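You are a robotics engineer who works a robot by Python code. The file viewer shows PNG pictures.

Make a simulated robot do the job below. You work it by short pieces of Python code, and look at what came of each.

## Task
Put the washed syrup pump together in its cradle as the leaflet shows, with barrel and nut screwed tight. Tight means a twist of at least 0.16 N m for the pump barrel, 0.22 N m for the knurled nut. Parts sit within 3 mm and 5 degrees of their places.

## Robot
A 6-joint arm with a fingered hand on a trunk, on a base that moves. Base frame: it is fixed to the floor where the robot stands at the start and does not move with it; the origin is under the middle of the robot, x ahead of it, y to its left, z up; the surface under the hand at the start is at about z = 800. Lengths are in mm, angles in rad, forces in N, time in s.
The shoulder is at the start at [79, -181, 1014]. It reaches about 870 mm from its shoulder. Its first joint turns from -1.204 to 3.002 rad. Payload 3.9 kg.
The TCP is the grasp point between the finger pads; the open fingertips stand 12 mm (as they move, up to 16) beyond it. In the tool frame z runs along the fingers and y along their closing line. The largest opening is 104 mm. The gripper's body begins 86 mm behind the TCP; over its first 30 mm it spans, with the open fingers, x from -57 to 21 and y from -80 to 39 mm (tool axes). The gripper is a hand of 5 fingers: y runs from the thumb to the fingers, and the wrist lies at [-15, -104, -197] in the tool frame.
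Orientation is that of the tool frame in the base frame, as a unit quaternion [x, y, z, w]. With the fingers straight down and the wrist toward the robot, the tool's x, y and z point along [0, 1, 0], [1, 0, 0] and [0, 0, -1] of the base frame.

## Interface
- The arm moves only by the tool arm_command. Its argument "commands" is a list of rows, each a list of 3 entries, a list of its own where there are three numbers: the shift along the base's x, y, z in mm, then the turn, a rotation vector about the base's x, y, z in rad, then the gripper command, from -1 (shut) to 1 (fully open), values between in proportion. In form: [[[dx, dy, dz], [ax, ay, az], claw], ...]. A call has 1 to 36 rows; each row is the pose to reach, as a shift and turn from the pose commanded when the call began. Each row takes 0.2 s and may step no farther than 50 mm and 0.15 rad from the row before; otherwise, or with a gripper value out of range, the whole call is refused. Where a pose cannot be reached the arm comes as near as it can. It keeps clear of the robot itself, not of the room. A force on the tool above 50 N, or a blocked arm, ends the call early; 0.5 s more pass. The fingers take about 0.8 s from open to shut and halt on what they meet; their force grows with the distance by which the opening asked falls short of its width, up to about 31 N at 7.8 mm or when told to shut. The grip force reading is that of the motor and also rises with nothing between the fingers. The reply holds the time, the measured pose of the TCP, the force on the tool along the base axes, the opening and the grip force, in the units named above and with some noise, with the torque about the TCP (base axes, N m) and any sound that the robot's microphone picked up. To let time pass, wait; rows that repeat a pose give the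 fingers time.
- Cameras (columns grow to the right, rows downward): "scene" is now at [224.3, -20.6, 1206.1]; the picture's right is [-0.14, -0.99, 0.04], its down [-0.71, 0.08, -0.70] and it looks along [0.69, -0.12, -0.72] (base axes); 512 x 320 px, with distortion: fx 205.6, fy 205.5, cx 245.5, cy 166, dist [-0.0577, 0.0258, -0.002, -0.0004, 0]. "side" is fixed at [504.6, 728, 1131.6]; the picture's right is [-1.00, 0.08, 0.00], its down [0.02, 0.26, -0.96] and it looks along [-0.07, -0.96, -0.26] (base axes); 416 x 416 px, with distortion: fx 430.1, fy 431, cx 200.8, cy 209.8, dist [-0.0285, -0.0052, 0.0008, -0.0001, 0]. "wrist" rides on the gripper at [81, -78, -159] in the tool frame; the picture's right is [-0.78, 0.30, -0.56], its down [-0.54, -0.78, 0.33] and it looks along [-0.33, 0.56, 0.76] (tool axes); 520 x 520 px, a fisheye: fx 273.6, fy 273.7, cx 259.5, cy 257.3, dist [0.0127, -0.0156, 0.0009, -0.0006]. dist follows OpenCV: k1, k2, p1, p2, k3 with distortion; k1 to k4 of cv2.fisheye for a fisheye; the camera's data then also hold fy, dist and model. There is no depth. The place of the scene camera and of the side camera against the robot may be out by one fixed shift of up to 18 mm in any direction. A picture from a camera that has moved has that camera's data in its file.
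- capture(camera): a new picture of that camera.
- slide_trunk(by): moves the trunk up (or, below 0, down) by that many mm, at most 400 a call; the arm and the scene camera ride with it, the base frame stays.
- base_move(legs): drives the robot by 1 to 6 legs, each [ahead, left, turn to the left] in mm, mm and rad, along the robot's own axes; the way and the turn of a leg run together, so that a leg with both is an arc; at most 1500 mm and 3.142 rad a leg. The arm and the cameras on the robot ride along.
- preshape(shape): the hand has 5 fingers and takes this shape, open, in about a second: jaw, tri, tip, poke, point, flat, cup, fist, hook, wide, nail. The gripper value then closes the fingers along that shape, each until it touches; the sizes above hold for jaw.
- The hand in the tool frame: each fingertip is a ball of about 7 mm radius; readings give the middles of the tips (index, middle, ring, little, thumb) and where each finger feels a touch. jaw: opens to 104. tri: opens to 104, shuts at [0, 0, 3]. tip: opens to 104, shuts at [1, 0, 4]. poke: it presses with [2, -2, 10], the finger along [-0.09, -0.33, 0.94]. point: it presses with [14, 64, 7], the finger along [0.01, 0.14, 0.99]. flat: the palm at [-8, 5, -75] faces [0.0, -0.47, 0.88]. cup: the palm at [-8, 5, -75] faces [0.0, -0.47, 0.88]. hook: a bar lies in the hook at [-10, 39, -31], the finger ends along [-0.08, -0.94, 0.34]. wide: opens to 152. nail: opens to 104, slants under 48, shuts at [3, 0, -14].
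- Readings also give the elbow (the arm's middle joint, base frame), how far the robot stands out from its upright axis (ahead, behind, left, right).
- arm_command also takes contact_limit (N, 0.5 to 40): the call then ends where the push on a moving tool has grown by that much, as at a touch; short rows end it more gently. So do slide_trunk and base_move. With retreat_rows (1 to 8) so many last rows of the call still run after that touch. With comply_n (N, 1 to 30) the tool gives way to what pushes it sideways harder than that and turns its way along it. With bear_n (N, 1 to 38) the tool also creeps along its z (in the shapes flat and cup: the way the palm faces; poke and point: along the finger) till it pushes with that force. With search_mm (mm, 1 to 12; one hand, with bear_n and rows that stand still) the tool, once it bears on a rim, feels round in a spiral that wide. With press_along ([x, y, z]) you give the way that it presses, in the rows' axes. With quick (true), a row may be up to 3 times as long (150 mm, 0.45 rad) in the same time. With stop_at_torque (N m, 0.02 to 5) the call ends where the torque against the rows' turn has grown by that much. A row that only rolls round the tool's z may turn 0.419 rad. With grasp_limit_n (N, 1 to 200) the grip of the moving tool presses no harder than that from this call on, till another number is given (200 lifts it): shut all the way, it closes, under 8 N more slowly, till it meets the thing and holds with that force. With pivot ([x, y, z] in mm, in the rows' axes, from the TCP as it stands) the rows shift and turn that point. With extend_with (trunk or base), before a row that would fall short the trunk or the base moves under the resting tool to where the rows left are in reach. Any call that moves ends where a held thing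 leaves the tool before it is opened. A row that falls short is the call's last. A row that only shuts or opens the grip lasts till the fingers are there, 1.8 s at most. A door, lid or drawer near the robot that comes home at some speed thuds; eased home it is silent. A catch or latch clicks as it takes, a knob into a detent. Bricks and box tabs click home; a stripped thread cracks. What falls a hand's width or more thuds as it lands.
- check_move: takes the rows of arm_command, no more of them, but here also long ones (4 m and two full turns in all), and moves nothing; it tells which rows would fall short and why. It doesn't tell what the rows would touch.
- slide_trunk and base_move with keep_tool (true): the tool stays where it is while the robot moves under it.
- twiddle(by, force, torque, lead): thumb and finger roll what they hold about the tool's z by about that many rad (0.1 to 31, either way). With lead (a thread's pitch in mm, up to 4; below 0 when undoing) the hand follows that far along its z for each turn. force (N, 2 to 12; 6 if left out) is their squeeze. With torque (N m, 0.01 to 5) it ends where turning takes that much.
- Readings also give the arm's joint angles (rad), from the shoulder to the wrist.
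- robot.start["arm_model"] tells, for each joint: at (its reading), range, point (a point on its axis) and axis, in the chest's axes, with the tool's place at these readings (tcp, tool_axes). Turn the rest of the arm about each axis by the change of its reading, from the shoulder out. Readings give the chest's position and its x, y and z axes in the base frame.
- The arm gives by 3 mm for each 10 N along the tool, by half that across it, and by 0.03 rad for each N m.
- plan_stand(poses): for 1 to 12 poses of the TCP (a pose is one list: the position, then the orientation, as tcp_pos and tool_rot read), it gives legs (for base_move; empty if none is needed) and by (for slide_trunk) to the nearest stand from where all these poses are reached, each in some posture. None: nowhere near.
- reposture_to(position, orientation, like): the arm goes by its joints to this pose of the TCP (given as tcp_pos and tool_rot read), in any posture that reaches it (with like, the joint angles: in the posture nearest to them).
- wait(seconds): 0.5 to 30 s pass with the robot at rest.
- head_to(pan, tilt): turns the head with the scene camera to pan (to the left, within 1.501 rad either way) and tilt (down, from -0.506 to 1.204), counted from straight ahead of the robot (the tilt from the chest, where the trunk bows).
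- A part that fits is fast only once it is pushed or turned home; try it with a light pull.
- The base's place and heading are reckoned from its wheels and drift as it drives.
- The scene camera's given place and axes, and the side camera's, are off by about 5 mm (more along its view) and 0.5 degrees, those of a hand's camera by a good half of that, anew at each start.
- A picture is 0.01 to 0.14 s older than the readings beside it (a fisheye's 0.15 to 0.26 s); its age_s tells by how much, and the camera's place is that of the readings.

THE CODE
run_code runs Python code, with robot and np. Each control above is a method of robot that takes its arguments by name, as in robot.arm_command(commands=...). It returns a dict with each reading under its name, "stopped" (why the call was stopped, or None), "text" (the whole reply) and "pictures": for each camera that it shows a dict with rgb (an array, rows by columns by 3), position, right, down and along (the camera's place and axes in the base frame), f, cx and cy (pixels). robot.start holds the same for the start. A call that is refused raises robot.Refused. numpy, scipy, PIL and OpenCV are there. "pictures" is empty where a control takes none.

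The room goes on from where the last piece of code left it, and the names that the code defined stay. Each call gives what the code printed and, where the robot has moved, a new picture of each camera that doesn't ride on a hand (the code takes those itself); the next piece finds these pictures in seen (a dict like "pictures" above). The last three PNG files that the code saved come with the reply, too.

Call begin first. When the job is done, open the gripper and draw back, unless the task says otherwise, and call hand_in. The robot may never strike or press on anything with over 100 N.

Request:
begin()

```text
The code runs in /workdir/runs/start0.
clock: 0.0
tcp_pos: [353.1, -367.6, 1081.5]
tool_rot: [0.707, 0.707, -0.001, -0.001]
contact_force: [-0.1, -0.9, -0.2]
torque: [0.0, 0.03, -0.02]
finger_gap: 103.2
gripper_force: 0.1
shape: jaw
fingertips: [[6.0, 58.0, 3.3], [-11.1, 59.4, 4.1], [-28.3, 58.6, 0.2], [-43.2, 56.8, -19.0], [-0.9, -59.5, 1.5]]
joint angles: [1.189, 1.819, 0.0, 2.295, 1.934, -1.62, 0.696]
elbow: [34.2, -501.7, 1088.7]
trunk travel left (down, up): [-136.0, 321.0]
robot x, y, heading: [1.5, 0.6, -0.0]
stands out: [430.0, 284.0, 284.0, 583.0]
chest position: [43.1, -3.8, 1023.9]
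chest axes: [[0.9641, 0.001, -0.2654], [0.0, 1.0, 0.0037], [0.2654, -0.0036, 0.9641]]
head pan, tilt: [-0.148, 0.534]
at 0 s; pictures: scene, side
```

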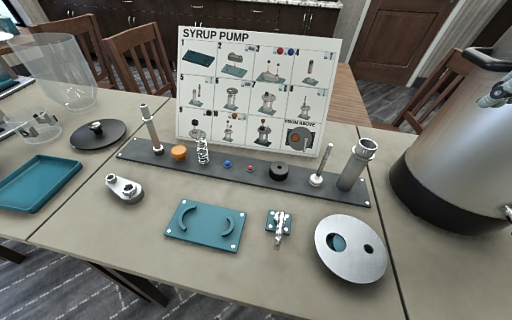

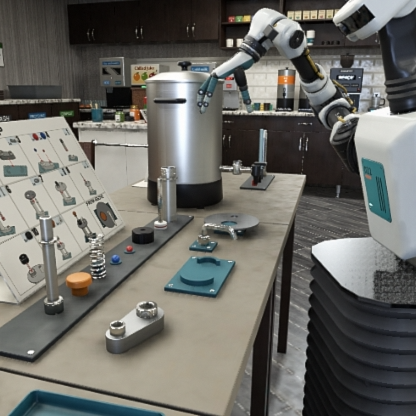

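```python
import numpy as np, cv2, os
from PIL import Image
print(os.getcwd())
s=robot.start
for k,v in s.items():
    if k not in('pictures','text'): print(k,v)
for c,p in s['pictures'].items():
    print(c,{k:v for k,v in p.items() if k!='rgb'})
def save(rgb,name,sc=2,crop=None):
    im=Image.fromarray(np.asarray(rgb).astype(np.uint8))
    if crop: im=im.crop(crop)
    im=im.resize((int(im.width*sc),int(im.height*sc)),Image.LANCZOS)
    im.save(name)
save(s['pictures']['scene']['rgb'],'a.png',3)
save(s['pictures']['scene']['rgb'],'b.png',6,(165,15,350,165))
r=robot.capture(camera='wrist')
print(r['text'])
save(r['pictures']['wrist']['rgb'],'c.png',2)
```

```text
/workdir/runs/start0
stopped None
clock 0.0
tcp_pos [353.1, -367.6, 1081.5]
tool_rot [0.707, 0.707, -0.001, -0.001]
contact_force [-0.1, -0.9, -0.2]
torque [0.0, 0.03, -0.02]
finger_gap 103.2
gripper_force 0.1
shape jaw
fingertips [[6.0, 58.0, 3.3], [-11.1, 59.4, 4.1], [-28.3, 58.6, 0.2], [-43.2, 56.8, -19.0], [-0.9, -59.5, 1.5]]
joint angles [1.189, 1.819, 0.0, 2.295, 1.934, -1.62, 0.696]
elbow [34.2, -501.7, 1088.7]
trunk travel left (down, up) [-136.0, 321.0]
robot x, y, heading [1.5, 0.6, -0.0]
stands out [430.0, 284.0, 284.0, 583.0]
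chest position [43.1, -3.8, 1023.9]
chest axes [[0.9641, 0.001, -0.2654], [0.0, 1.0, 0.0037], [0.2654, -0.0036, 0.9641]]
head pan, tilt [-0.148, 0.534]
arm_model {'at': [1.18822, 1.81828, 0.0, 2.29511, 1.93382, -1.61932, 0.69621], 'range': [[-1.15192, 2.96706], [-0.40143, 2.56563], [0.0, 0.0], [0.03491, 2.51327], [-2.86234, 2.86234], [-2.00713, 2.00713], [-3.00197, 3.00197]], 'point': [[38.4, -107.8, 1.2], [38.3, -177.5, 1.4], [15.6, -273.7, 10.8], [-26.2, -498.1, 60.5], [17.8, -457.2, 142.3], [130.5, -371.7, 304.3], [174.1, -371.9, 270.8]], 'axis': [[-0.001, -1.0, 0.0036], [-0.3722, -0.003, -0.9282], [0.0, 0.0, 0.0], [-0.8996, 0.2472, 0.3599], [0.4301, 0.6443, 0.6324], [0.3901, -0.7643, 0.5134], [0.7923, -0.0054, -0.6101]], 'slides': [False, False, False, False, False, False, False], 'tcp': [283.6, -358.0, 141.8], 'tool_axes': [[0.0015, 1.0, -0.0069], [0.9641, 0.0004, 0.2656], [0.2656, -0.0071, -0.9641]]}
scene {'position': array([ 224.3,  -20.6, 1206.1]), 'right': array([-0.1424, -0.9892,  0.0355]), 'down': array([-0.7139,  0.0778, -0.6959]), 'along': array([ 0.6856, -0.1244, -0.7173]), 'f': 205.6, 'cx': 245.5, 'cy': 166.0, 'fy': 205.5, 'dist': array([-0.0577,  0.0258, -0.002 , -0.0004,  0.    ]), 'model': 'radial', 'age_s': 0.039}
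wrist {'position': array([ 275.7, -284.5, 1240.4]), 'right': array([ 0.2973, -0.776 ,  0.5563]), 'down': array([-0.7765, -0.5356, -0.3321]), 'along': array([ 0.5556, -0.3332, -0.7617]), 'f': 273.6, 'cx': 259.5, 'cy': 257.3, 'fy': 273.7, 'dist': array([ 0.0127, -0.0156,  0.0009, -0.0006]), 'model': 'fisheye', 'age_s': 0.226}
side {'position': array([ 504.6,  728. , 1131.6]), 'right': array([-0.9971,  0.0764,  0.    ]), 'down': array([ 0.0202,  0.2637, -0.9644]), 'along': array([-0.0737, -0.9616, -0.2644]), 'f': 430.1, 'cx': 200.8, 'cy': 209.8, 'fy': 431.0, 'dist': array([-0.0285, -0.0052,  0.0008, -0.0001,  0.    ]), 'model': 'radial', 'age_s': 0.082}
taken
at 0 s; pictures: a.png, b.png, c.png
```

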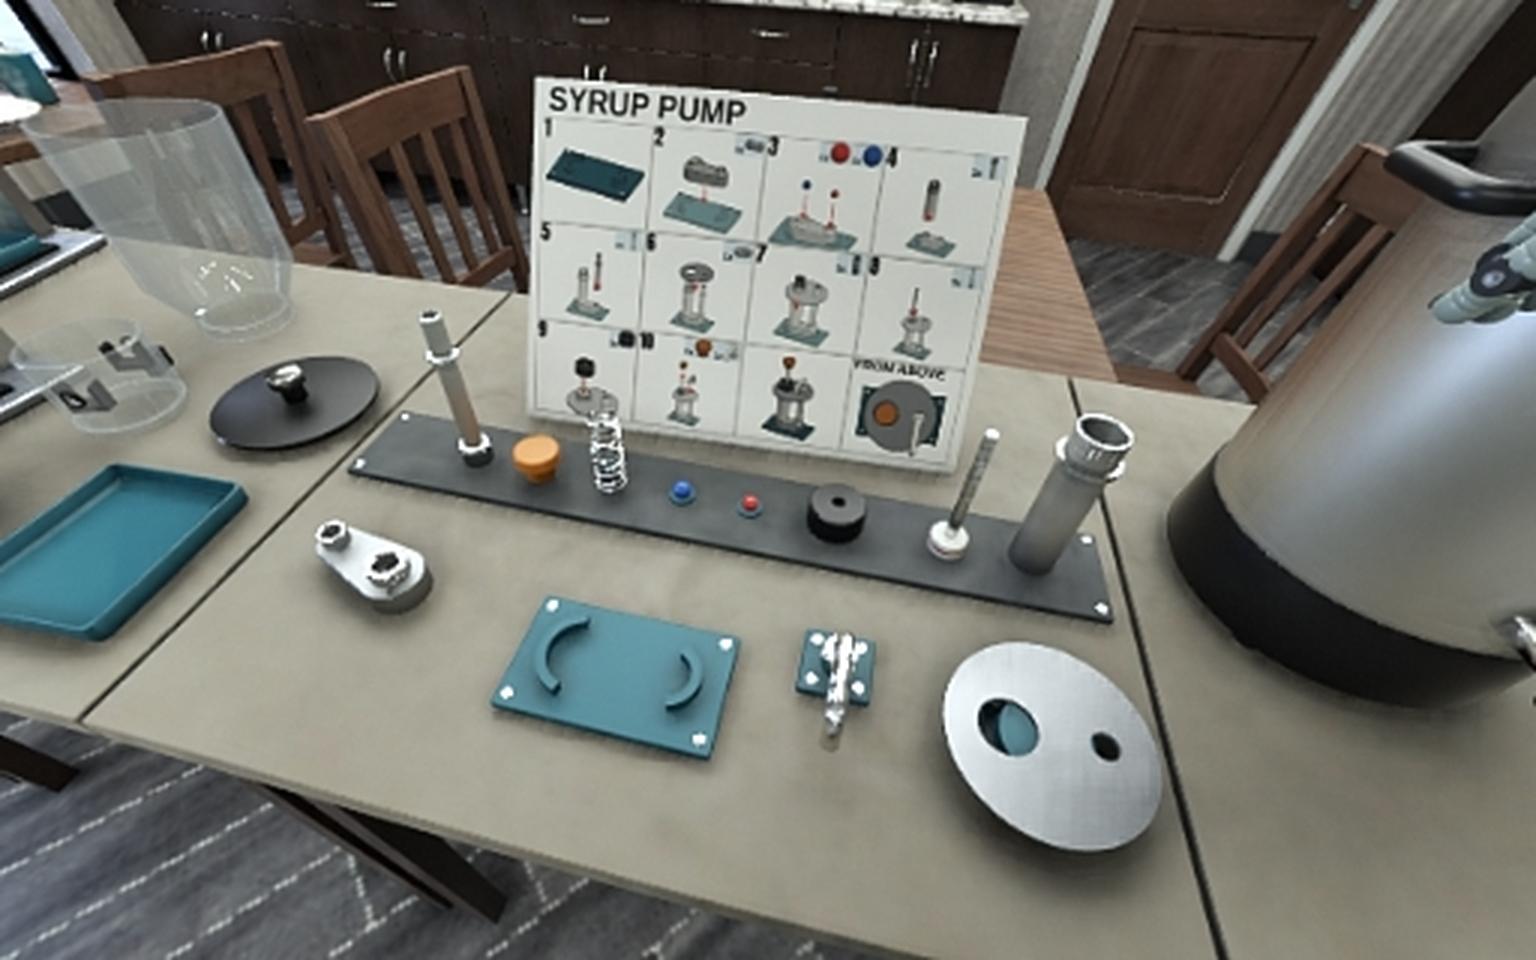

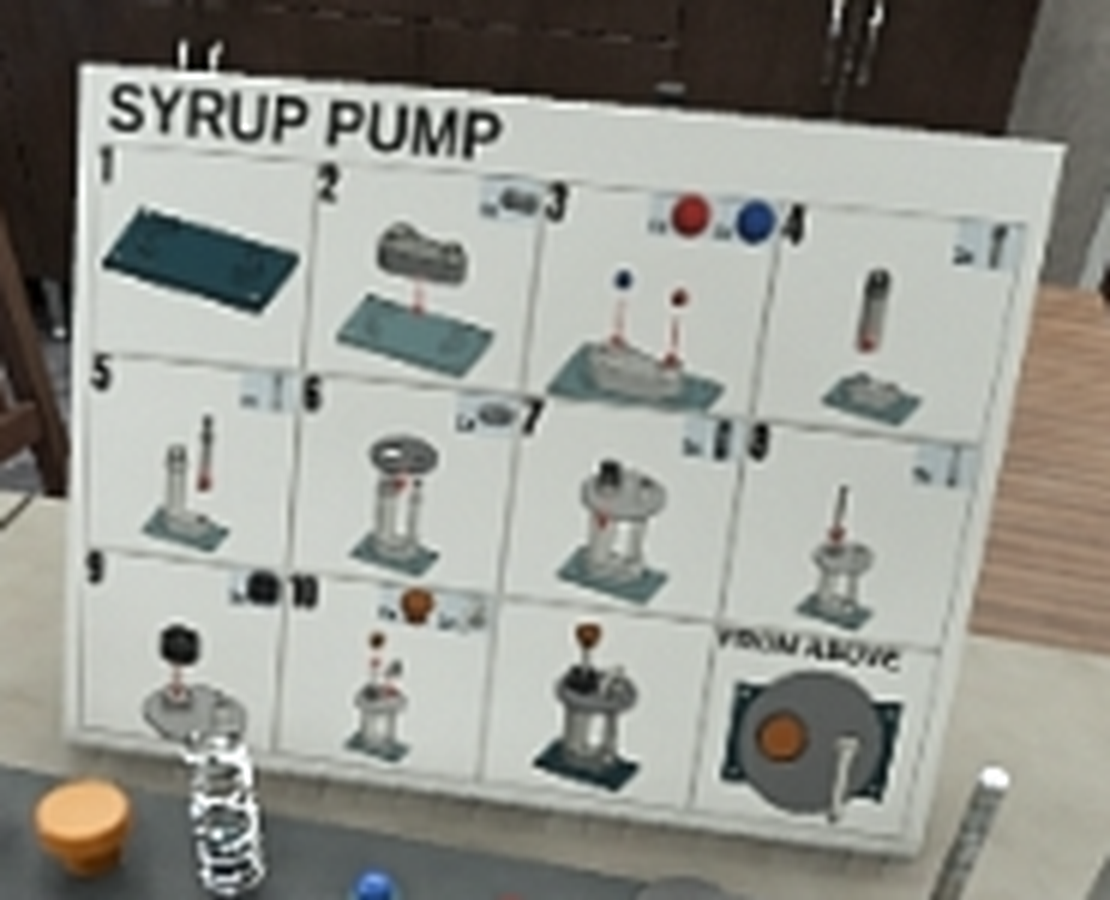

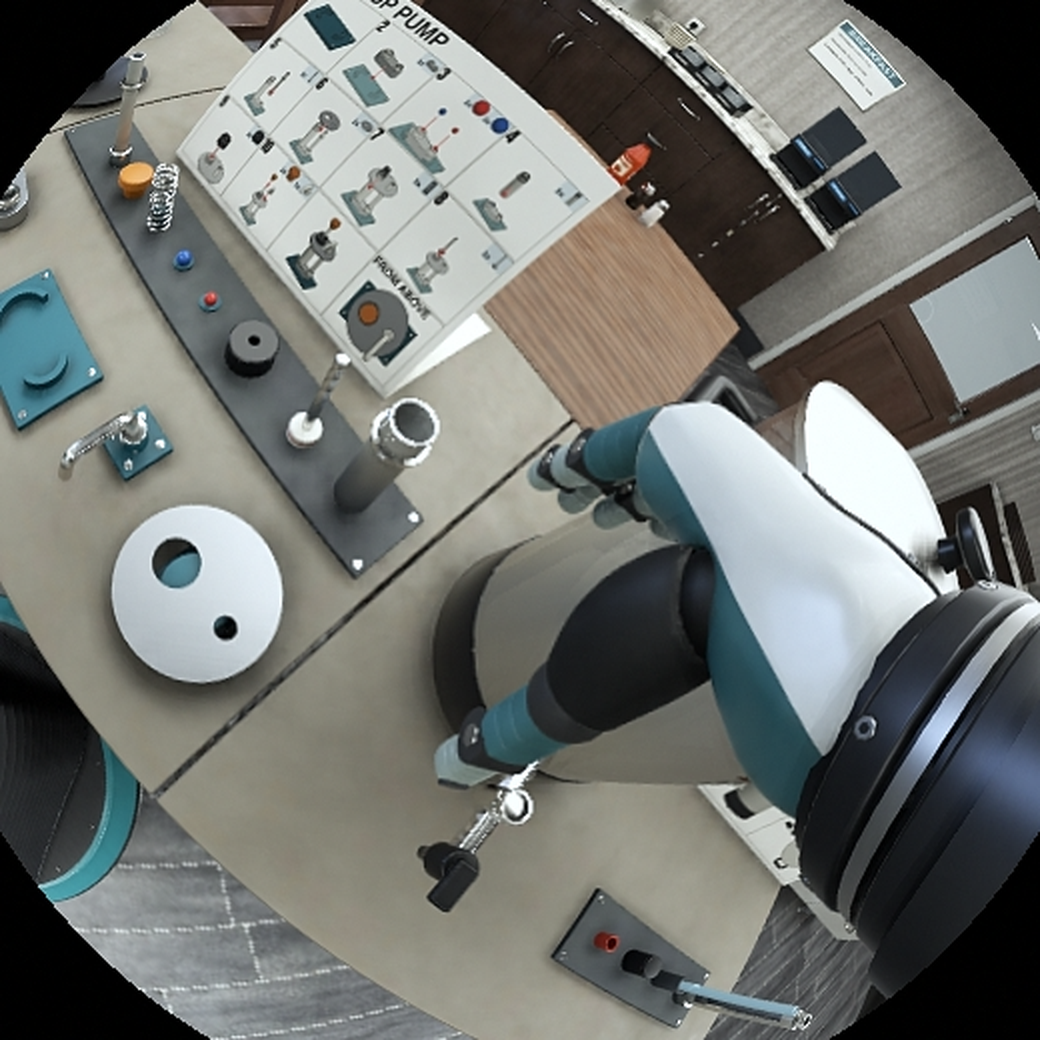

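```python
from scipy.spatial.transform import Rotation as Rot
from PIL import ImageDraw
def camR(p): return np.array([p['right'],p['down'],p['along']]).T  # cam->base
def K_(p): return np.array([[p['f'],0,p['cx']],[0,p.get('fy',p['f']),p['cy']],[0,0,1.]])
def ray(p,u,v):
    pt=np.array([[[u,v]]],float)
    if p['model']=='fisheye':
        x=(u-p['cx'])/p['f']; y=(v-p['cy'])/p['fy']; td=np.hypot(x,y); k=p['dist']; t=td
        for i in range(20):
            t=td/(1+k[0]*t**2+k[1]*t**4+k[2]*t**6+k[3]*t**8)
        d=np.array([x/td*np.sin(t),y/td*np.sin(t),np.cos(t)]) if td>1e-9 else np.array([0,0,1.])
    else:
        q=cv2.undistortPointsIter(pt,K_(p),np.array(p['dist']),None,None,(3,50,1e-9))[0,0]
        d=np.array([q[0],q[1],1.])
    d=camR(p)@d
    return np.array(p['position'],float),d/np.linalg.norm(d)
def proj(p,X):
    X=np.atleast_2d(np.array(X,float))
    c=(X-p['position'])@camR(p)
    if p['model']=='fisheye':
        r=np.hypot(c[:,0],c[:,1])+1e-12; t=np.arctan2(r,c[:,2]); k=p['dist']
        td=t*(1+k[0]*t**2+k[1]*t**4+k[2]*t**6+k[3]*t**8)
        return np.c_[p['cx']+p['f']*td*c[:,0]/r,p['cy']+p['fy']*td*c[:,1]/r]
    x=c[:,0]/c[:,2]; y=c[:,1]/c[:,2]; k1,k2,p1,p2,k3=p['dist']; r2=x*x+y*y
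    g=1+k1*r2+k2*r2**2+k3*r2**3
    xd=x*g+2*p1*x*y+p2*(r2+2*x*x); yd=y*g+p1*(r2+2*y*y)+2*p2*x*y
    return np.c_[p['cx']+p['f']*xd,p['cy']+p['fy']*yd]
def onz(p,u,v,z):
    o,d=ray(p,u,v); return o+d*(z-o[2])/d[2]
def tri(obs):
    A=np.zeros((3,3));b=np.zeros(3);R=[]
    for p,u,v in obs:
        o,d=ray(p,u,v); M=np.eye(3)-np.outer(d,d); A+=M; b+=M@o; R.append((o,M))
    X=np.linalg.solve(A,b)
    return X,[round(float(np.linalg.norm(M@(X-o))),1) for o,M in R]
np.set_printoptions(precision=3,suppress=True,linewidth=150)
S0=s['pictures']['scene']; D0=s['pictures']['side']; W0=r['pictures']['wrist']
def sc3(u,v): return (S0,(u+.5)/3-.5,(v+.5)/3-.5)
def w2(u,v): return (W0,(u+.5)/2-.5,(v+.5)/2-.5)
for n,a,b in [('blue',(682,489),(183,258)),('red',(750,502),(210,297)),('nut hole',(838,502),(254,340)),('rodtop',(991,435),(342,359)),('barreltop',(1104,434),(410,424)),('tubetop',(431,316),(137,57)),('knob',(536,450),(136,174)),('lid big',(1008,727),(176,562)),('lid small',(1105,746),(225,627)),('crad s1',(726,643),(92,372)),('crad s2',(699,739),(22,414)),('crad s3',(553,605),(47,274)),('strip s',(1101,608),(357,564)),('leaf tr',(1026,117),(622,184)),('leaf br',(955,473),(385,396)),('leaf bl',(527,417),(176,158)),('spouttip',(832,730),(66,466))]:
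    print(n,*tri([sc3(*a),w2(*b)]))
save(D0['rgb'],'a.png',3)
```

```text
blue [603.945 -40.474 825.38 ] [1.1, 1.1]
red [581.663 -96.484 826.993] [0.2, 0.2]
nut hole [ 558.107 -165.333  843.628] [0.2, 0.2]
rodtop [ 519.387 -249.881  939.883] [0.8, 0.8]
barreltop [ 493.581 -313.157  957.16 ] [0.9, 0.9]
tubetop [674.463 141.85  959.522] [2.7, 2.7]
knob [649.791  84.033 840.82 ] [1.7, 1.7]
lid big [ 361.6   -225.717  837.668] [2.5, 2.5]
lid small [ 340.392 -280.538  839.696] [2.7, 2.7]
crad s1 [456.534 -59.513 814.015] [0.5, 0.5]
crad s2 [388.896 -32.932 812.473] [0.7, 0.7]
crad s3 [508.133  67.179 808.994] [0.7, 0.7]
strip s [ 443.502 -347.042  825.745] [1.3, 1.3]
leaf tr [ 741.574 -334.842 1078.564] [2.1, 2.1]
leaf br [ 603.215 -292.271  823.592] [1.6, 1.6]
leaf bl [743.704 107.344 803.604] [3.4, 3.4]
spouttip [ 371.033 -112.601  843.973] [0.8, 0.8]
at 0 s; pictures: a.png
```

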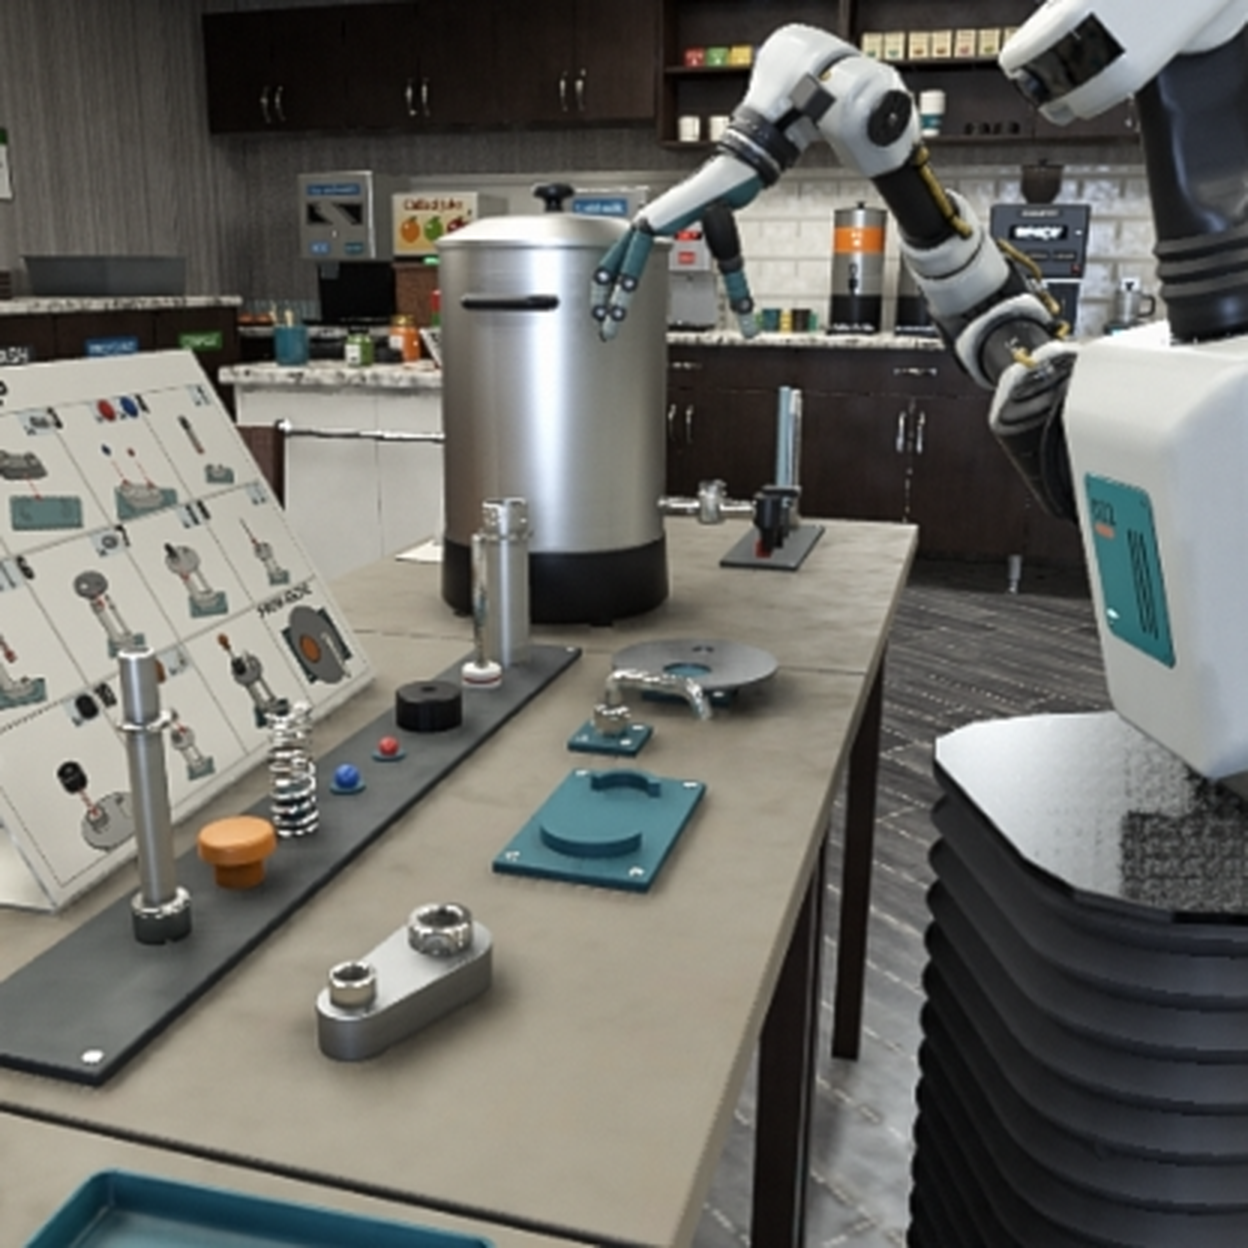

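```python
import time, pickle
ST={'last':s,'grip':1.0}
R0=Rot.from_matrix(np.array([[0,1,0],[1,0,0],[0,0,-1.]]).T)
def Rz(deg): return Rot.from_rotvec([0,0,np.radians(deg)])
def RY(deg): return Rz(deg)*R0     # yaw of fingers' direction from +x
def upd(r):
    ST['last']=r; return r
def P(): return np.array(ST['last']['tcp_pos'],float)
def Q(): return Rot.from_quat(ST['last']['tool_rot'])
def yaw(): 
    y=Q().as_matrix()[:,1]; return np.degrees(np.arctan2(y[1],y[0]))
def brief(r=None):
    r=r or ST['last']
    z=Rot.from_quat(r['tool_rot']).as_matrix()
    print('t',r['clock'],'p',r['tcp_pos'],'yaw %.1f'%np.degrees(np.arctan2(z[1,1],z[0,1])),'z',z[:,2],'F',r['contact_force'],'T',r['torque'],'gap',r['finger_gap'],'gf',r['gripper_force'],'stop',r['stopped'])
def rows_to(pos=None,R=None,g=None,step=40,astep=0.12,p0=None,q0=None):
    p0=P() if p0 is None else p0; q0=Q() if q0 is None else q0
    d=np.zeros(3) if pos is None else np.array(pos,float)-p0
    w=np.zeros(3) if R is None else (R*q0.inv()).as_rotvec()
    n=int(max(1,np.ceil(np.linalg.norm(d)/step),np.ceil(np.linalg.norm(w)/astep)))
    g=ST['grip'] if g is None else g
    return [[(d*(i+1)/n).tolist(),(w*(i+1)/n).tolist(),float(g)] for i in range(n)]
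def go(pos=None,R=None,g=None,step=40,astep=0.12,hold=0,quiet=False,**kw):
    while True:
        rows=rows_to(pos,R,g,step,astep)
        if g is not None: ST['grip']=g
        more=len(rows)+hold>36
        rows=rows[:30] if more else rows+[rows[-1]]*hold
        r=upd(robot.arm_command(commands=rows,**kw))
        if r['stopped'] or not more: break
    if not quiet: brief(r)
    return r
def chk(pos,R):
    r=robot.check_move(commands=rows_to(pos,R,step=60,astep=0.2)); print(r['text'])
def cap(cam='wrist'):
    r=robot.capture(camera=cam); upd(r) if 'tcp_pos' in r else None
    return r['pictures'][cam]
chk([450,-100,1090],RY(0))
r=go([400,-200,1090],RY(0)); print(r['text'])
```

```text
would fall short: row 2, 3, 4, 5 (row 2: joint 2 at its end (1 is at the shoulder); short by 49.0 mm and 0.0 rad; no clear posture reaches the last pose from here; it does with the base 71.0 mm ahead and 71.0 to the left and the trunk moved by 300.0; with extend_with the robot looks for a place from which the rows are in reach)
fingertips at the last pose, as now bent (base frame): [[509.0, -90.0, 1090.0], [510.0, -107.0, 1089.0], [510.0, -124.0, 1093.0], [508.0, -139.0, 1112.0], [392.0, -96.0, 1091.0]]
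t 1.3 p [371.5, -304.8, 1084.2] yaw 0.2 z [-0.003 -0.    -1.   ] F [-0.6, -0.4, 0.2] T [0.02, -0.02, 0.02] gap 103.6 gf 0.0 stop None
clock: 1.3
tcp_pos: [371.5, -304.8, 1084.2]
tool_rot: [0.706, 0.708, -0.001, -0.001]
contact_force: [-0.6, -0.4, 0.2]
torque: [0.02, -0.02, 0.02]
finger_gap: 103.6
gripper_force: 0.0
shape: jaw
fingertips: [[6.0, 58.0, 3.3], [-11.1, 59.4, 4.1], [-28.3, 58.6, 0.2], [-43.2, 56.8, -19.0], [-0.9, -59.5, 1.5]]
joint angles: [0.831, 2.573, 0.0, 2.311, 2.381, -0.895, 0.483]
elbow: [-42.1, -359.4, 1267.6]
out of reach, approached as far as the arm can: row 2 (row 2: joint 2 at its end (1 is at the shoulder); short by 5.0 mm and 0.0 rad)
joints allow a turn about the tool's z of: [0.0, -0.873]
trunk travel left (down, up): [-136.0, 321.0]
robot x, y, heading: [1.5, 0.7, -0.0]
stands out: [448.0, 284.0, 284.0, 438.0]
chest position: [41.7, -2.2, 1023.4]
chest axes: [[0.9642, 0.0009, -0.2653], [-0.0001, 1.0, 0.003], [0.2653, -0.0028, 0.9642]]
head pan, tilt: [-0.148, 0.534]
at 1 s; pictures: scene, side
```

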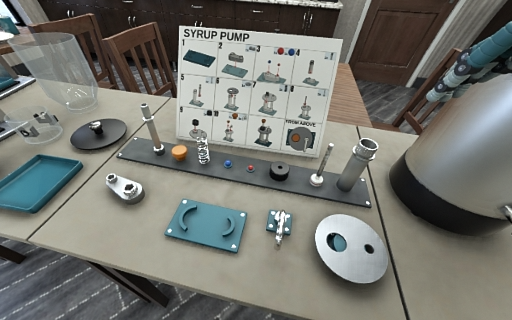

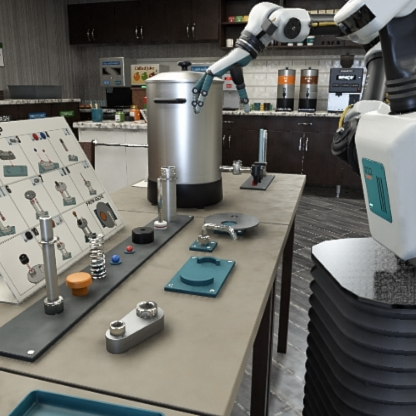

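```python
AM=s['arm_model']
PT=np.array(AM['point'],float); AX=np.array(AM['axis'],float); AT=np.array(AM['at']); RG=np.array(AM['range'])
JI=[0,1,3,4,5,6]
for i in JI: AX[i]/=np.linalg.norm(AX[i])
TCP0=np.array(AM['tcp'],float); TA0=Rot.from_matrix(np.array(AM['tool_axes']).T).as_matrix()
def rod(a,t):
    K=np.array([[0,-a[2],a[1]],[a[2],0,-a[0]],[-a[1],a[0],0]]); return np.eye(3)+np.sin(t)*K+(1-np.cos(t))*K@K
def fk(q,full=False):
    R=np.eye(3);t=np.zeros(3);ax=[];pt=[]
    for i in JI:
        ax.append(R@AX[i]); pt.append(R@PT[i]+t)
        Ri=rod(AX[i],q[i]-AT[i]); t=t+R@(PT[i]-Ri@PT[i]); R=R@Ri
    p=R@TCP0+t
    if full: return p,R@TA0,np.array(ax),np.array(pt)
    return p,R@TA0
def chest(r=None):
    r=r or ST['last']; return np.array(r['chest position']),np.array(r['chest axes']).T
def fkb(q,ch=None):
    c,C=ch or chest(); p,R=fk(q); return c+C@p,C@R
r=ST['last']; print(fkb(r['joint angles']),r['tcp_pos'])
TR=[]
def logtr():
    r=ST['last']; TR.append((r['trunk travel left (down, up)'],r['chest position'],r['chest axes'])); print(TR[-1],r['tcp_pos'],r['joint angles'])
logtr()
for i in range(3):
    r=upd(robot.slide_trunk(by=100)); logtr()
print(r['text'])
```

```text
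(array([ 370.651, -299.599, 1086.302]), array([[-0.001,  1.   , -0.001],
       [ 1.   ,  0.001, -0.003],
       [-0.003, -0.001, -1.   ]])) [371.5, -304.8, 1084.2]
([-136.0, 321.0], [41.7, -2.2, 1023.4], [[0.9642, 0.0009, -0.2653], [-0.0001, 1.0, 0.003], [0.2653, -0.0028, 0.9642]]) [371.5, -304.8, 1084.2] [0.831, 2.573, 0.0, 2.311, 2.381, -0.895, 0.483]
([-236.0, 221.0], [5.4, -4.6, 1130.0], [[0.9916, 0.0005, -0.129], [-0.0001, 1.0, 0.0032], [0.129, -0.0032, 0.9916]]) [349.8, -305.0, 1207.2] [0.684, 2.576, 0.0, 2.297, 2.354, -0.838, 0.492]
([-336.0, 121.0], [-19.5, -4.9, 1232.0], [[0.9992, 0.0002, -0.0396], [0.0, 1.0, 0.0033], [0.0396, -0.0033, 0.9992]]) [332.8, -306.2, 1323.8] [0.602, 2.574, 0.0, 2.292, 2.33, -0.805, 0.504]
([-436.0, 21.0], [-29.0, -4.9, 1333.8], [[1.0, 0.0, -0.0009], [0.0, 1.0, 0.0034], [0.0009, -0.0034, 1.0]]) [332.0, -306.6, 1422.2] [0.531, 2.571, 0.0, 2.286, 2.306, -0.777, 0.52]
clock: 6.7
tcp_pos: [332.0, -306.6, 1422.2]
tool_rot: [0.704, 0.708, 0.043, 0.039]
contact_force: [0.3, -0.3, -0.5]
torque: [0.0, -0.02, 0.02]
finger_gap: 103.6
gripper_force: 0.0
shape: jaw
fingertips: [[6.0, 58.0, 3.3], [-11.1, 59.4, 4.1], [-28.3, 58.6, 0.2], [-43.2, 56.8, -19.0], [-0.9, -59.5, 1.5]]
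joint angles: [0.531, 2.571, 0.0, 2.286, 2.306, -0.777, 0.52]
elbow: [-104.9, -360.9, 1590.1]
trunk travel left (down, up): [-436.0, 21.0]
robot x, y, heading: [1.5, 0.6, -0.0]
stands out: [406.0, 284.0, 284.0, 440.0]
chest position: [-29.0, -4.9, 1333.8]
chest axes: [[1.0, 0.0, -0.0009], [0.0, 1.0, 0.0034], [0.0009, -0.0034, 1.0]]
head pan, tilt: [-0.148, 0.534]
at 7 s; pictures: scene, side
```

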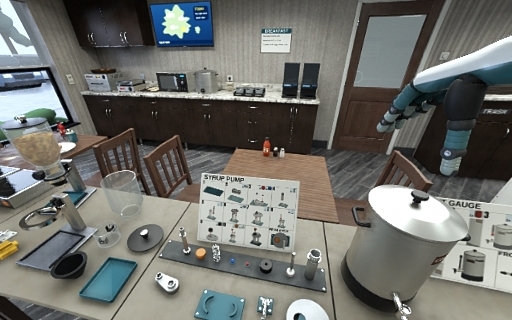

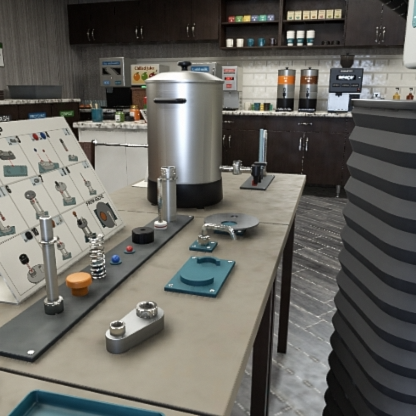

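```python
def ik(p,R,q0,ch,it=60):
    c,C=ch; pc=C.T@(np.array(p,float)-c); Rc=C.T@R; q=np.array(q0,float)
    for k in range(it):
        pp,RR,ax,pt=fk(q,True)
        e=np.r_[(pc-pp)/300,Rot.from_matrix(Rc@RR.T).as_rotvec()]
        if np.linalg.norm(e)<1e-3: return q,True
        J=np.r_[np.cross(ax,pp-pt).T/300,ax.T]
        dq=J.T@np.linalg.solve(J@J.T+1e-3*np.eye(6),e)
        dq*=min(1,0.4/np.abs(dq).max())
        q[JI]=np.clip(q[JI]+dq,RG[JI,0],RG[JI,1])
    return q,False
def chest_at(h,bx=0,by=0,bth=0):  # h: trunk above start
    hs=[0,100,200,300]; X=np.interp(h,hs,[41.7,5.4,-19.5,-29]); Z=np.interp(h,hs,[1023.4,1130,1232,1333.8]); a=np.interp(h,hs,np.arcsin([.2653,.129,.0396,.0009]))
    B=rod([0,0,1],bth)
    return B@np.array([X,-4.5,Z])+[bx,by,0],B@rod([0,1,0],a)
def margin(q): return min(np.minimum(q[JI]-RG[JI,0],RG[JI,1]-q[JI]))
rng=np.random.default_rng(0)
def allik(p,R,ch,n=12):
    out=[]
    for k in range(n):
        q0=RG[:,0]+rng.random(7)*(RG[:,1]-RG[:,0])
        q,ok=ik(p,R,q0,ch,40)
        if ok and not any(np.abs(q-o).max()<0.05 for o in out): out.append(q)
    return out
t=time.time()
for h in [0,150,300]:
  for z in [830,1000]:
    print('h',h,'z',z)
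    for yw in [-20,0,30,60,90,120]:
        o=allik([450,10,z],RY(yw).as_matrix(),chest_at(h))
        print('  ',yw,[ (np.round(q[JI],2).tolist()) for q in o])
print(time.time()-t)
```

```text
h 0 z 830
   -20 []
   0 []
   30 []
   60 []
   90 []
   120 []
h 0 z 1000
   -20 []
   0 []
   30 []
   60 []
   90 []
   120 []
h 150 z 830
   -20 []
   0 []
   30 []
   60 [[0.36, -0.15, 1.83, -2.73, 1.73, 2.25]]
   90 [[0.51, -0.11, 1.58, -2.56, 1.91, 1.84]]
   120 []
h 150 z 1000
   -20 []
   0 []
   30 []
   60 []
   90 []
   120 []
h 300 z 830
   -20 []
   0 []
   30 []
   60 [[0.22, -0.1, 1.37, -2.67, 1.26, 2.03], [0.21, -0.4, 1.51, 0.16, -1.37, -1.04]]
   90 [[0.4, -0.08, 1.1, -2.56, 1.49, 1.55], [0.38, -0.32, 1.31, 0.35, -1.62, -1.43]]
   120 []
h 300 z 1000
   -20 []
   0 []
   30 []
   60 [[0.36, -0.14, 1.76, -2.72, 1.74, 2.27]]
   90 [[0.5, -0.11, 1.5, -2.55, 1.91, 1.85]]
   120 []
6.800535440444946
at 7 s; pictures: none, as the robot has not moved
```

```python
def rodb(a,t):
    K=np.array([[0,-a[2],a[1]],[a[2],0,-a[0]],[-a[1],a[0],0]])
    return np.eye(3)+np.sin(t)[:,None,None]*K+(1-np.cos(t))[:,None,None]*(K@K)
def fkB(q):
    n=len(q);R=np.tile(np.eye(3),(n,1,1));t=np.zeros((n,3));ax=[];pt=[]
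    for i in JI:
        ax.append(R@AX[i]); pt.append(R@PT[i]+t)
        Ri=rodb(AX[i],q[:,i]-AT[i]); t=t+np.einsum('nij,nj->ni',R,PT[i]-Ri@PT[i]); R=R@Ri
    return R@TCP0+t,R@TA0,np.stack(ax,1),np.stack(pt,1)
def ikB(pc,Rc,q0,it=40):
    q=q0.copy(); ok=np.zeros(len(q),bool); act=np.arange(len(q))
    for k in range(it):
        pp,RR,ax,pt=fkB(q[act])
        e=np.c_[(pc[act]-pp)/300,Rot.from_matrix(Rc[act]@RR.transpose(0,2,1)).as_rotvec()]
        d=np.linalg.norm(e,axis=1)<2e-3; ok[act[d]]=True
        J=np.concatenate([np.cross(ax,pp[:,None]-pt)/300,ax],2).transpose(0,2,1)
        dq=np.einsum('nji,nj->ni',J,np.linalg.solve(J@J.transpose(0,2,1)+1e-3*np.eye(6),e[...,None])[...,0])
        dq*=np.minimum(1,0.5/(np.abs(dq).max(1)+1e-9))[:,None]; dq[d]=0
        qq=q[act]; qq[:,JI]=np.clip(qq[:,JI]+dq,RG[JI,0],RG[JI,1]); q[act]=qq
        act=act[~d]
        if len(act)==0: break
    return q,ok
SEEDS=np.array([[1.19,1.82,0,2.29,1.93,-1.62,.7],[.5,2.3,0,1.8,2.3,-.8,.5],[.3,.8,0,1.5,1.2,-1.4,0],[.3,.2,0,1.4,.4,-1.4,-1.0],[0.8,1.3,0,1.2,1.6,-1.4,0.]])
def wsmap(h,z,xs,ys,yaws,seeds=SEEDS):
    c,C=chest_at(h)
    G=np.array([(x,y,w) for x in xs for y in ys for w in yaws],float)
    pc=(np.c_[G[:,:2],np.full(len(G),z)]-c)@C
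    Rc=C.T@(Rot.from_rotvec(np.outer(np.radians(G[:,2]),[0,0,1]))*R0).as_matrix()
    best=np.full(len(G),-1.)
    for sd in seeds:
        q,ok=ikB(pc,Rc,np.tile(sd,(len(G),1)))
        m=np.minimum(q[:,JI]-RG[JI,0],RG[JI,1]-q[:,JI]).min(1)
        best=np.where(ok&(q[:,5]<0),np.maximum(best,m),best)
    return best.reshape(len(xs),len(ys),len(yaws))
xs=[300,400,500,600,700]; ys=[100,0,-100,-200,-300,-400,-500,-600]; yaws=list(range(-90,151,15))
t=time.time()
for h in [150,300]:
  for z in [830,1050]:
    B=wsmap(h,z,xs,ys,yaws); print('h',h,'z',z,'ys',ys)
    for i,x in enumerate(xs):
        print(x,' | '.join(''.join('#' if b>0.1 else '+' if b>=0 else '.' for b in B[i,j]) for j in range(len(ys))))
print(yaws,time.time()-t)
```

```text
h 150 z 830 ys [100, 0, -100, -200, -300, -400, -500, -600]
300 ................. | ................. | ................. | .........+++##... | +##+.........##.. | +++..........##.. | .............#+#. | ...........##....
400 ................. | ................. | .........++...... | .....+######+.... | +############.... | .####.....###+... | ###......###+.... | ###.....###......
500 ................. | ...........++.... | ........+##+..... | +++++#######..... | ############+.... | ############+..+. | ############..... | #########........
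600 ............+.... | .........++###... | .....++#######... | ##############... | #############.... | ###########...... | #########........ | .#####...........
700 ................. | ......+++#....... | ...++#####....... | ..########....... | ..#######........ | ..#####.......... | ................. | .................
h 150 z 1050 ys [100, 0, -100, -200, -300, -400, -500, -600]
300 ................. | ................. | ................. | ............+#... | .............#+.. | ..............#.. | ...............#. | ............##+.+
400 ................. | ................. | ................. | ..........++..... | ..........##+.... | .#++.......#..... | ##........#+....+ | #........#.......
500 ................. | ................. | ................. | ................. | .....+##++....... | ...#######+...... | +#########....... | #########........
600 .............+... | .........++...+.. | ......+++........ | ..+##++++........ | .+++++++++....... | ++#######++...... | #########........ | .######..........
700 ................. | .......++##...... | ..++++#####...... | .##########...... | .#########....... | ..######......... | ....#............ | .................
h 300 z 830 ys [100, 0, -100, -200, -300, -400, -500, -600]
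300 ................. | ................. | ........+####+... | ....+#########... | ##############+.. | ##############+.. | ##############+.. | ##########.......
400 ................. | ...........+++++. | .......+######... | ++++##########... | ##############... | ##############++. | ############..... | ########.........
500 .............+... | .........++####.. | .....++########.. | ###############.. | #############.... | ###########...... | #########........ | .#####...........
600 ................. | .......++##...... | ..+++######...... | .##########...... | .#########....... | ..######......... | ................. | .................
700 ................. | ................. | ................. | ................. | ................. | ................. | ................. | .................
h 300 z 1050 ys [100, 0, -100, -200, -300, -400, -500, -600]
300 ................. | ................. | ................. | ...........+++... | ..+..........#+.. | +............##.. | .............#... | ...........#+....
400 ................. | ................. | ................. | .....+#####+..... | .++##########.... | +####.....###.... | #+#......###..... | ##......###......
500 ................. | ...........+..... | ........+#+...... | ++++#######+..... | +##########+..... | +##########+..... | ############..... | #########........
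600 ............+.... | .........++###... | .....++#######... | #############.... | ############..... | ###########...... | #########........ | ..####...........
700 ................. | ......+++#....... | ...++#####....... | ..########....... | ..#######........ | ...####.......... | ................. | .................
[-90, -75, -60, -45, -30, -15, 0, 15, 30, 45, 60, 75, 90, 105, 120, 135, 150] 4.105252504348755
at 7 s; pictures: none, as the robot has not moved
```

```python
a=onz(*sc3(80,720),800); b=onz(*sc3(1050,945),800); print(a,b)
d=(a-b)/np.linalg.norm(a-b); print('edge dir',d,np.degrees(np.arctan2(-d[0],d[1])),'dist',a@np.array([d[1],-d[0],0]))
for n,p,z in [('hbig',(388,567),835),('hsmall',(333,533),835),('urn bottom',(1170,530),810),('urn b2',(1400,703),810),('urnb3',(1250,640),810)]: print(n,onz(*sc3(*p),z))
r=upd(robot.head_to(pan=1.2,tilt=1.1)); p=cap('scene'); save(p['rgb'],'a.png',2); print({k:v for k,v in p.items() if k!='rgb'})
r=upd(robot.head_to(pan=0.0,tilt=1.15)); p=cap('scene'); save(p['rgb'],'b.png',3); S1=p; print({k:v for k,v in p.items() if k!='rgb'})
```

```text
[454.571 376.289 800.   ] [ 249.314 -215.19   800.   ]
edge dir [0.328 0.945 0.   ] -19.137937958696103 dist 306.0835543836116
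hbig [536.64  185.948 835.   ]
hsmall [575.999 237.048 835.   ]
urn bottom [ 521.088 -472.531  810.   ]
urn b2 [ 345.562 -537.098  810.   ]
urnb3 [ 407.292 -464.262  810.   ]
{'position': array([  15.8,   63.6, 1505.3]), 'right': array([ 0.933, -0.361, -0.002]), 'down': array([-0.322, -0.829, -0.457]), 'along': array([ 0.164,  0.427, -0.889]), 'f': 205.6, 'cx': 245.5, 'cy': 166.0, 'fy': 205.5, 'dist': array([-0.058,  0.026, -0.002, -0.   ,  0.   ]), 'model': 'radial', 'age_s': 0.023}
{'position': array([  57.8,   -4.5, 1501.5]), 'right': array([-0.   , -1.   , -0.003]), 'down': array([-0.913,  0.001, -0.407]), 'along': array([ 0.407,  0.003, -0.913]), 'f': 205.6, 'cx': 245.5, 'cy': 166.0, 'fy': 205.5, 'dist': array([-0.058,  0.026, -0.002, -0.   ,  0.   ]), 'model': 'radial', 'age_s': 0.049}
at 10 s; pictures: scene, side, a.png, b.png
```

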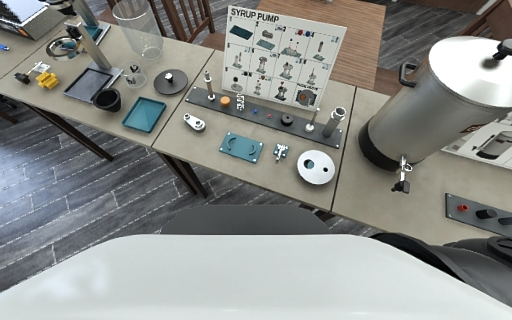

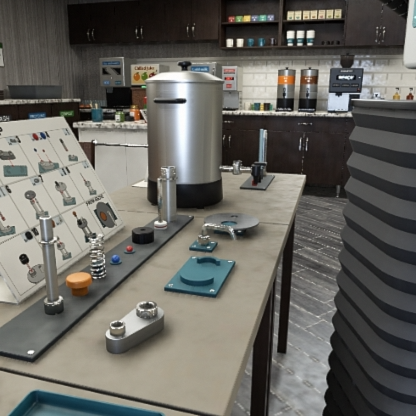

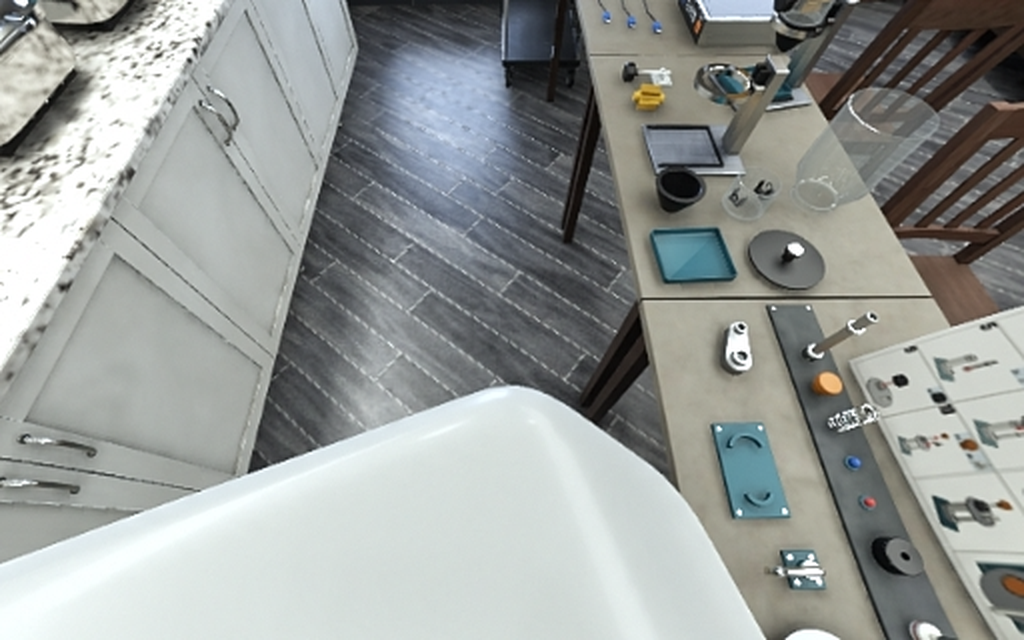

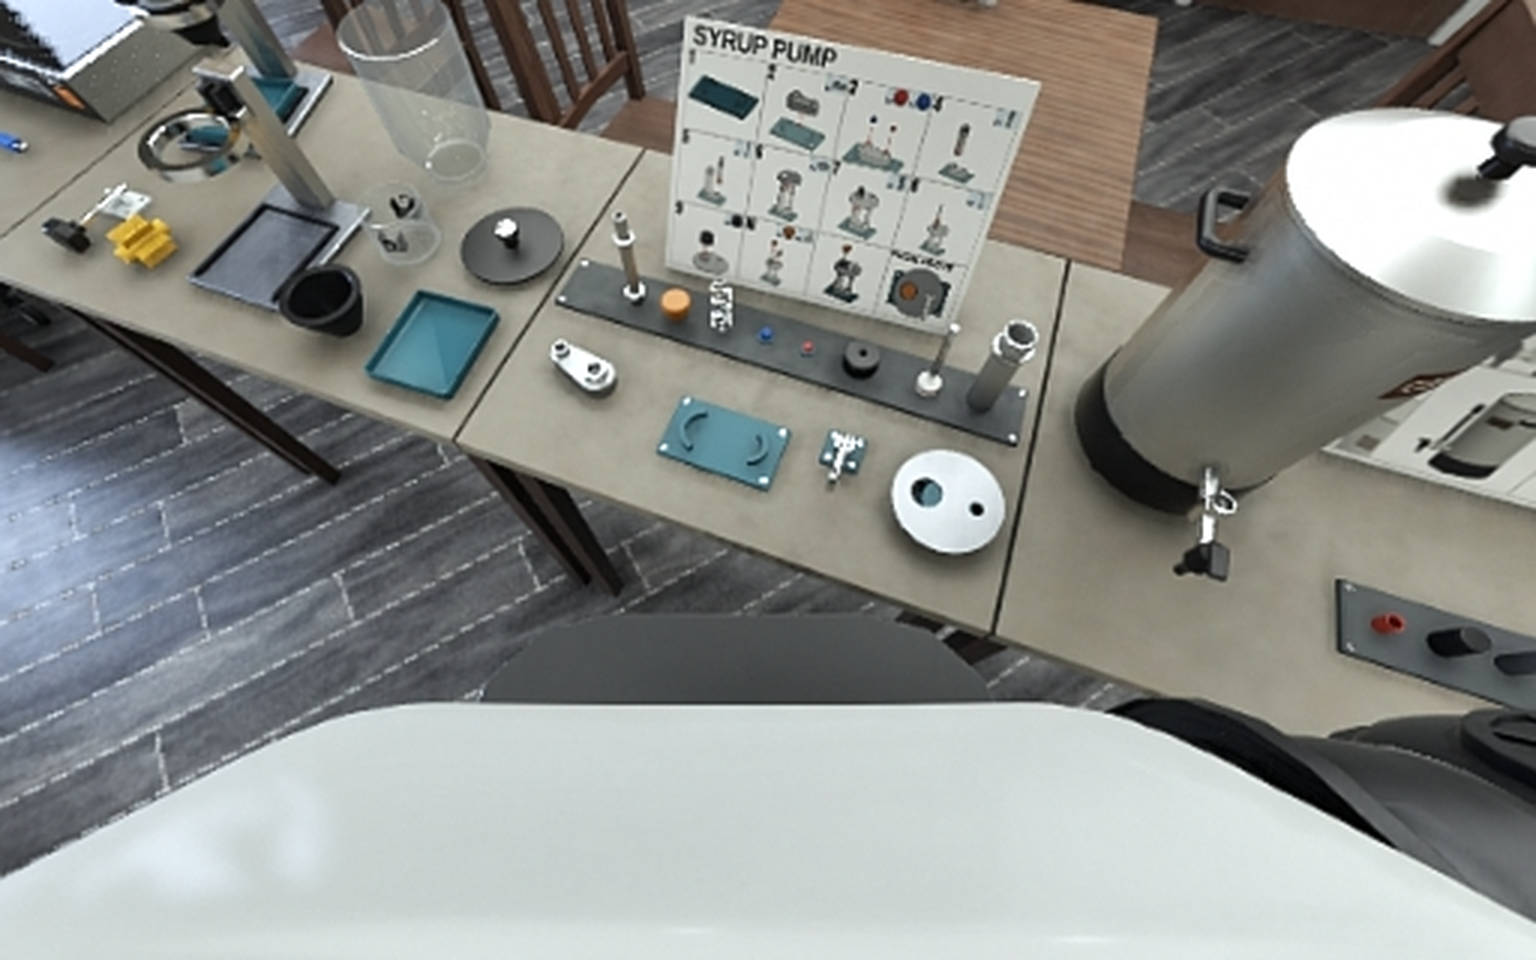

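```python
TH=np.radians(-19.2); N=np.array([np.cos(TH),np.sin(TH),0]); L=np.array([-np.sin(TH),np.cos(TH),0])
def uv(p): return np.array([np.dot(p[:2],N[:2]),np.dot(p[:2],L[:2])])
def T3(u,v,z): return u*N+v*L+[0,0,z]
def yawmap(ch,pts,yaws,seeds=SEEDS):
    c,C=ch
    G=np.array([(*p,w) for p in pts for w in yaws],float)
    pc=(G[:,:3]-c)@C
    Rc=C.T@(Rot.from_rotvec(np.outer(np.radians(G[:,3]),[0,0,1]))*R0).as_matrix()
    best=np.full(len(G),-1.)
    for sd in seeds:
        q,ok=ikB(pc,Rc,np.tile(sd,(len(G),1)))
        m=np.minimum(q[:,JI]-RG[JI,0],RG[JI,1]-q[:,JI]).min(1)
        best=np.where(ok&(q[:,5]<0),np.maximum(best,m),best)
    return best.reshape(len(pts),len(yaws))
def ms(B): return ''.join('#' if b>0.1 else '+' if b>=0 else '.' for b in B)
tg={'tube':(585,358,[920,1000]),'knob':(582,295,[830]),'blue':(580,160,[815]),'plung':(578,-62,[920]),'barrel':(578,-130,[930,1000]),'lid':(413,-121,[830,1000]),'hous':(452,374,[815,900]),'crad':(416,160,[820,950,1100])}
yaws=np.arange(-90,121,15)
for v0,dl,h in [(440,0,250),(500,0,250),(440,0,300),(400,15,250),(360,25,250),(460,15,250)]:
    b=T3(-5,v0,0); ch=chest_at(h,b[0],b[1],TH+np.radians(dl))
    print('v0',v0,'dl',dl,'h',h)
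    pts=[T3(u,v,z) for u,v,zs in tg.values() for z in zs]; nm=[f'{k}{z}' for k,(u,v,zs) in tg.items() for z in zs]
    B=yawmap(ch,pts,yaws+np.degrees(TH))
    for n,bb in zip(nm,B): print('  %-11s'%n,ms(bb))
print(yaws)
```

```text
v0 440 dl 0 h 250
  tube920     ......++######.
  tube1000    .......+####++.
  knob830     ++++#########..
  blue815     ###########....
  plung920    #########......
  barrel930   .######........
  barrel1000  ########.......
  lid830      ##########.....
  lid1000     ###.....###+...
  hous815     ........+#####+
  hous900     .........+##...
  crad820     #############+.
  crad950     +###########+..
  crad1100    ....+++#####...
v0 500 dl 0 h 250
  tube920     +++++#########.
  tube1000    ++++++######++.
  knob830     ############...
  blue815     ##########.....
  plung920    .######........
  barrel930   ...#...........
  barrel1000  ..####.........
  lid830      ########.......
  lid1000     ###....###.....
  hous815     ......+######+.
  hous900     .......+####...
  crad820     #############+.
  crad950     +############..
  crad1100    ...#+##..###...
v0 440 dl 0 h 300
  tube920     .....++######..
  tube1000    ......++######.
  knob830     .##########....
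  blue815     .#########.....
  plung920    ########.......
  barrel930   ..####.........
  barrel1000  .######........
  lid830      #########......
  lid1000     #####..#####...
  hous815     .......++######
  hous900     ........++###+.
  crad820     ##############+
  crad950     #############..
  crad1100    ..+++#######...
v0 400 dl 15 h 250
  tube920     ##############+
  tube1000    .+++########+..
  knob830     ###############
  blue815     #############..
  plung920    ###########....
  barrel930   #########......
  barrel1000  ##########.....
  lid830      ##.......####..
  lid1000     .............#.
  hous815     ......++######+
  hous900     ........#####..
  crad820     ###############
  crad950     ..+###+.....###
  crad1100    .............#+
v0 360 dl 25 h 250
  tube920     +#############+
  tube1000    ..+##########+.
  knob830     ###############
  blue815     ###############
  plung920    ###......###...
  barrel930   ##.......##....
  barrel1000  #.........#....
  lid830      ............###
  lid1000     ...............
  hous815     +++..++########
  hous900     .......+######.
  crad820     +##############
  crad950     ...++..........
  crad1100    ...............
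v0 460 dl 15 h 250
  tube920     +############+.
  tube1000    .+##########+..
  knob830     ##############.
  blue815     #############..
  plung920    #########......
  barrel930   ########.......
  barrel1000  ########.......
  lid830      ##......##.....
  lid1000     ...........#+..
  hous815     +++++#########+
  hous900     +....+#######+.
  crad820     ###############
  crad950     ..##.........##
  crad1100    #+............#
[-90 -75 -60 -45 -30 -15   0  15  30  45  60  75  90 105 120]
at 10 s; pictures: none, as the robot has not moved
```

```python
r=upd(robot.base_move(legs=[[0,0,float(TH)],[-15,450,0]])); print(r['text'])
r=upd(robot.head_to(pan=-0.5,tilt=0.95))
p=cap('scene'); save(p['rgb'],'a.png',3); S2=p
```

```text
clock: 14.5
tcp_pos: [349.1, 31.7, 1423.5]
tool_rot: [0.814, 0.579, 0.037, 0.044]
contact_force: [1.0, 0.5, -0.9]
torque: [-0.02, -0.01, -0.01]
finger_gap: 103.6
gripper_force: 0.0
shape: jaw
fingertips: [[6.0, 58.0, 3.3], [-11.1, 59.4, 4.1], [-28.3, 58.6, 0.2], [-43.2, 56.8, -19.0], [-0.9, -59.5, 1.5]]
joint angles: [0.532, 2.566, 0.0, 2.281, 2.306, -0.782, 0.518]
elbow: [-79.2, 133.4, 1591.1]
trunk travel left (down, up): [-437.0, 21.0]
robot x, y, heading: [140.0, 434.1, -0.335]
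stands out: [406.0, 304.0, 284.0, 443.0]
chest position: [107.8, 438.6, 1334.4]
chest axes: [[0.9425, -0.3342, -0.0011], [0.3342, 0.9425, 0.0046], [-0.0005, -0.0048, 1.0]]
head pan, tilt: [0.0, 1.15]
at 16 s; pictures: scene, side, a.png
```

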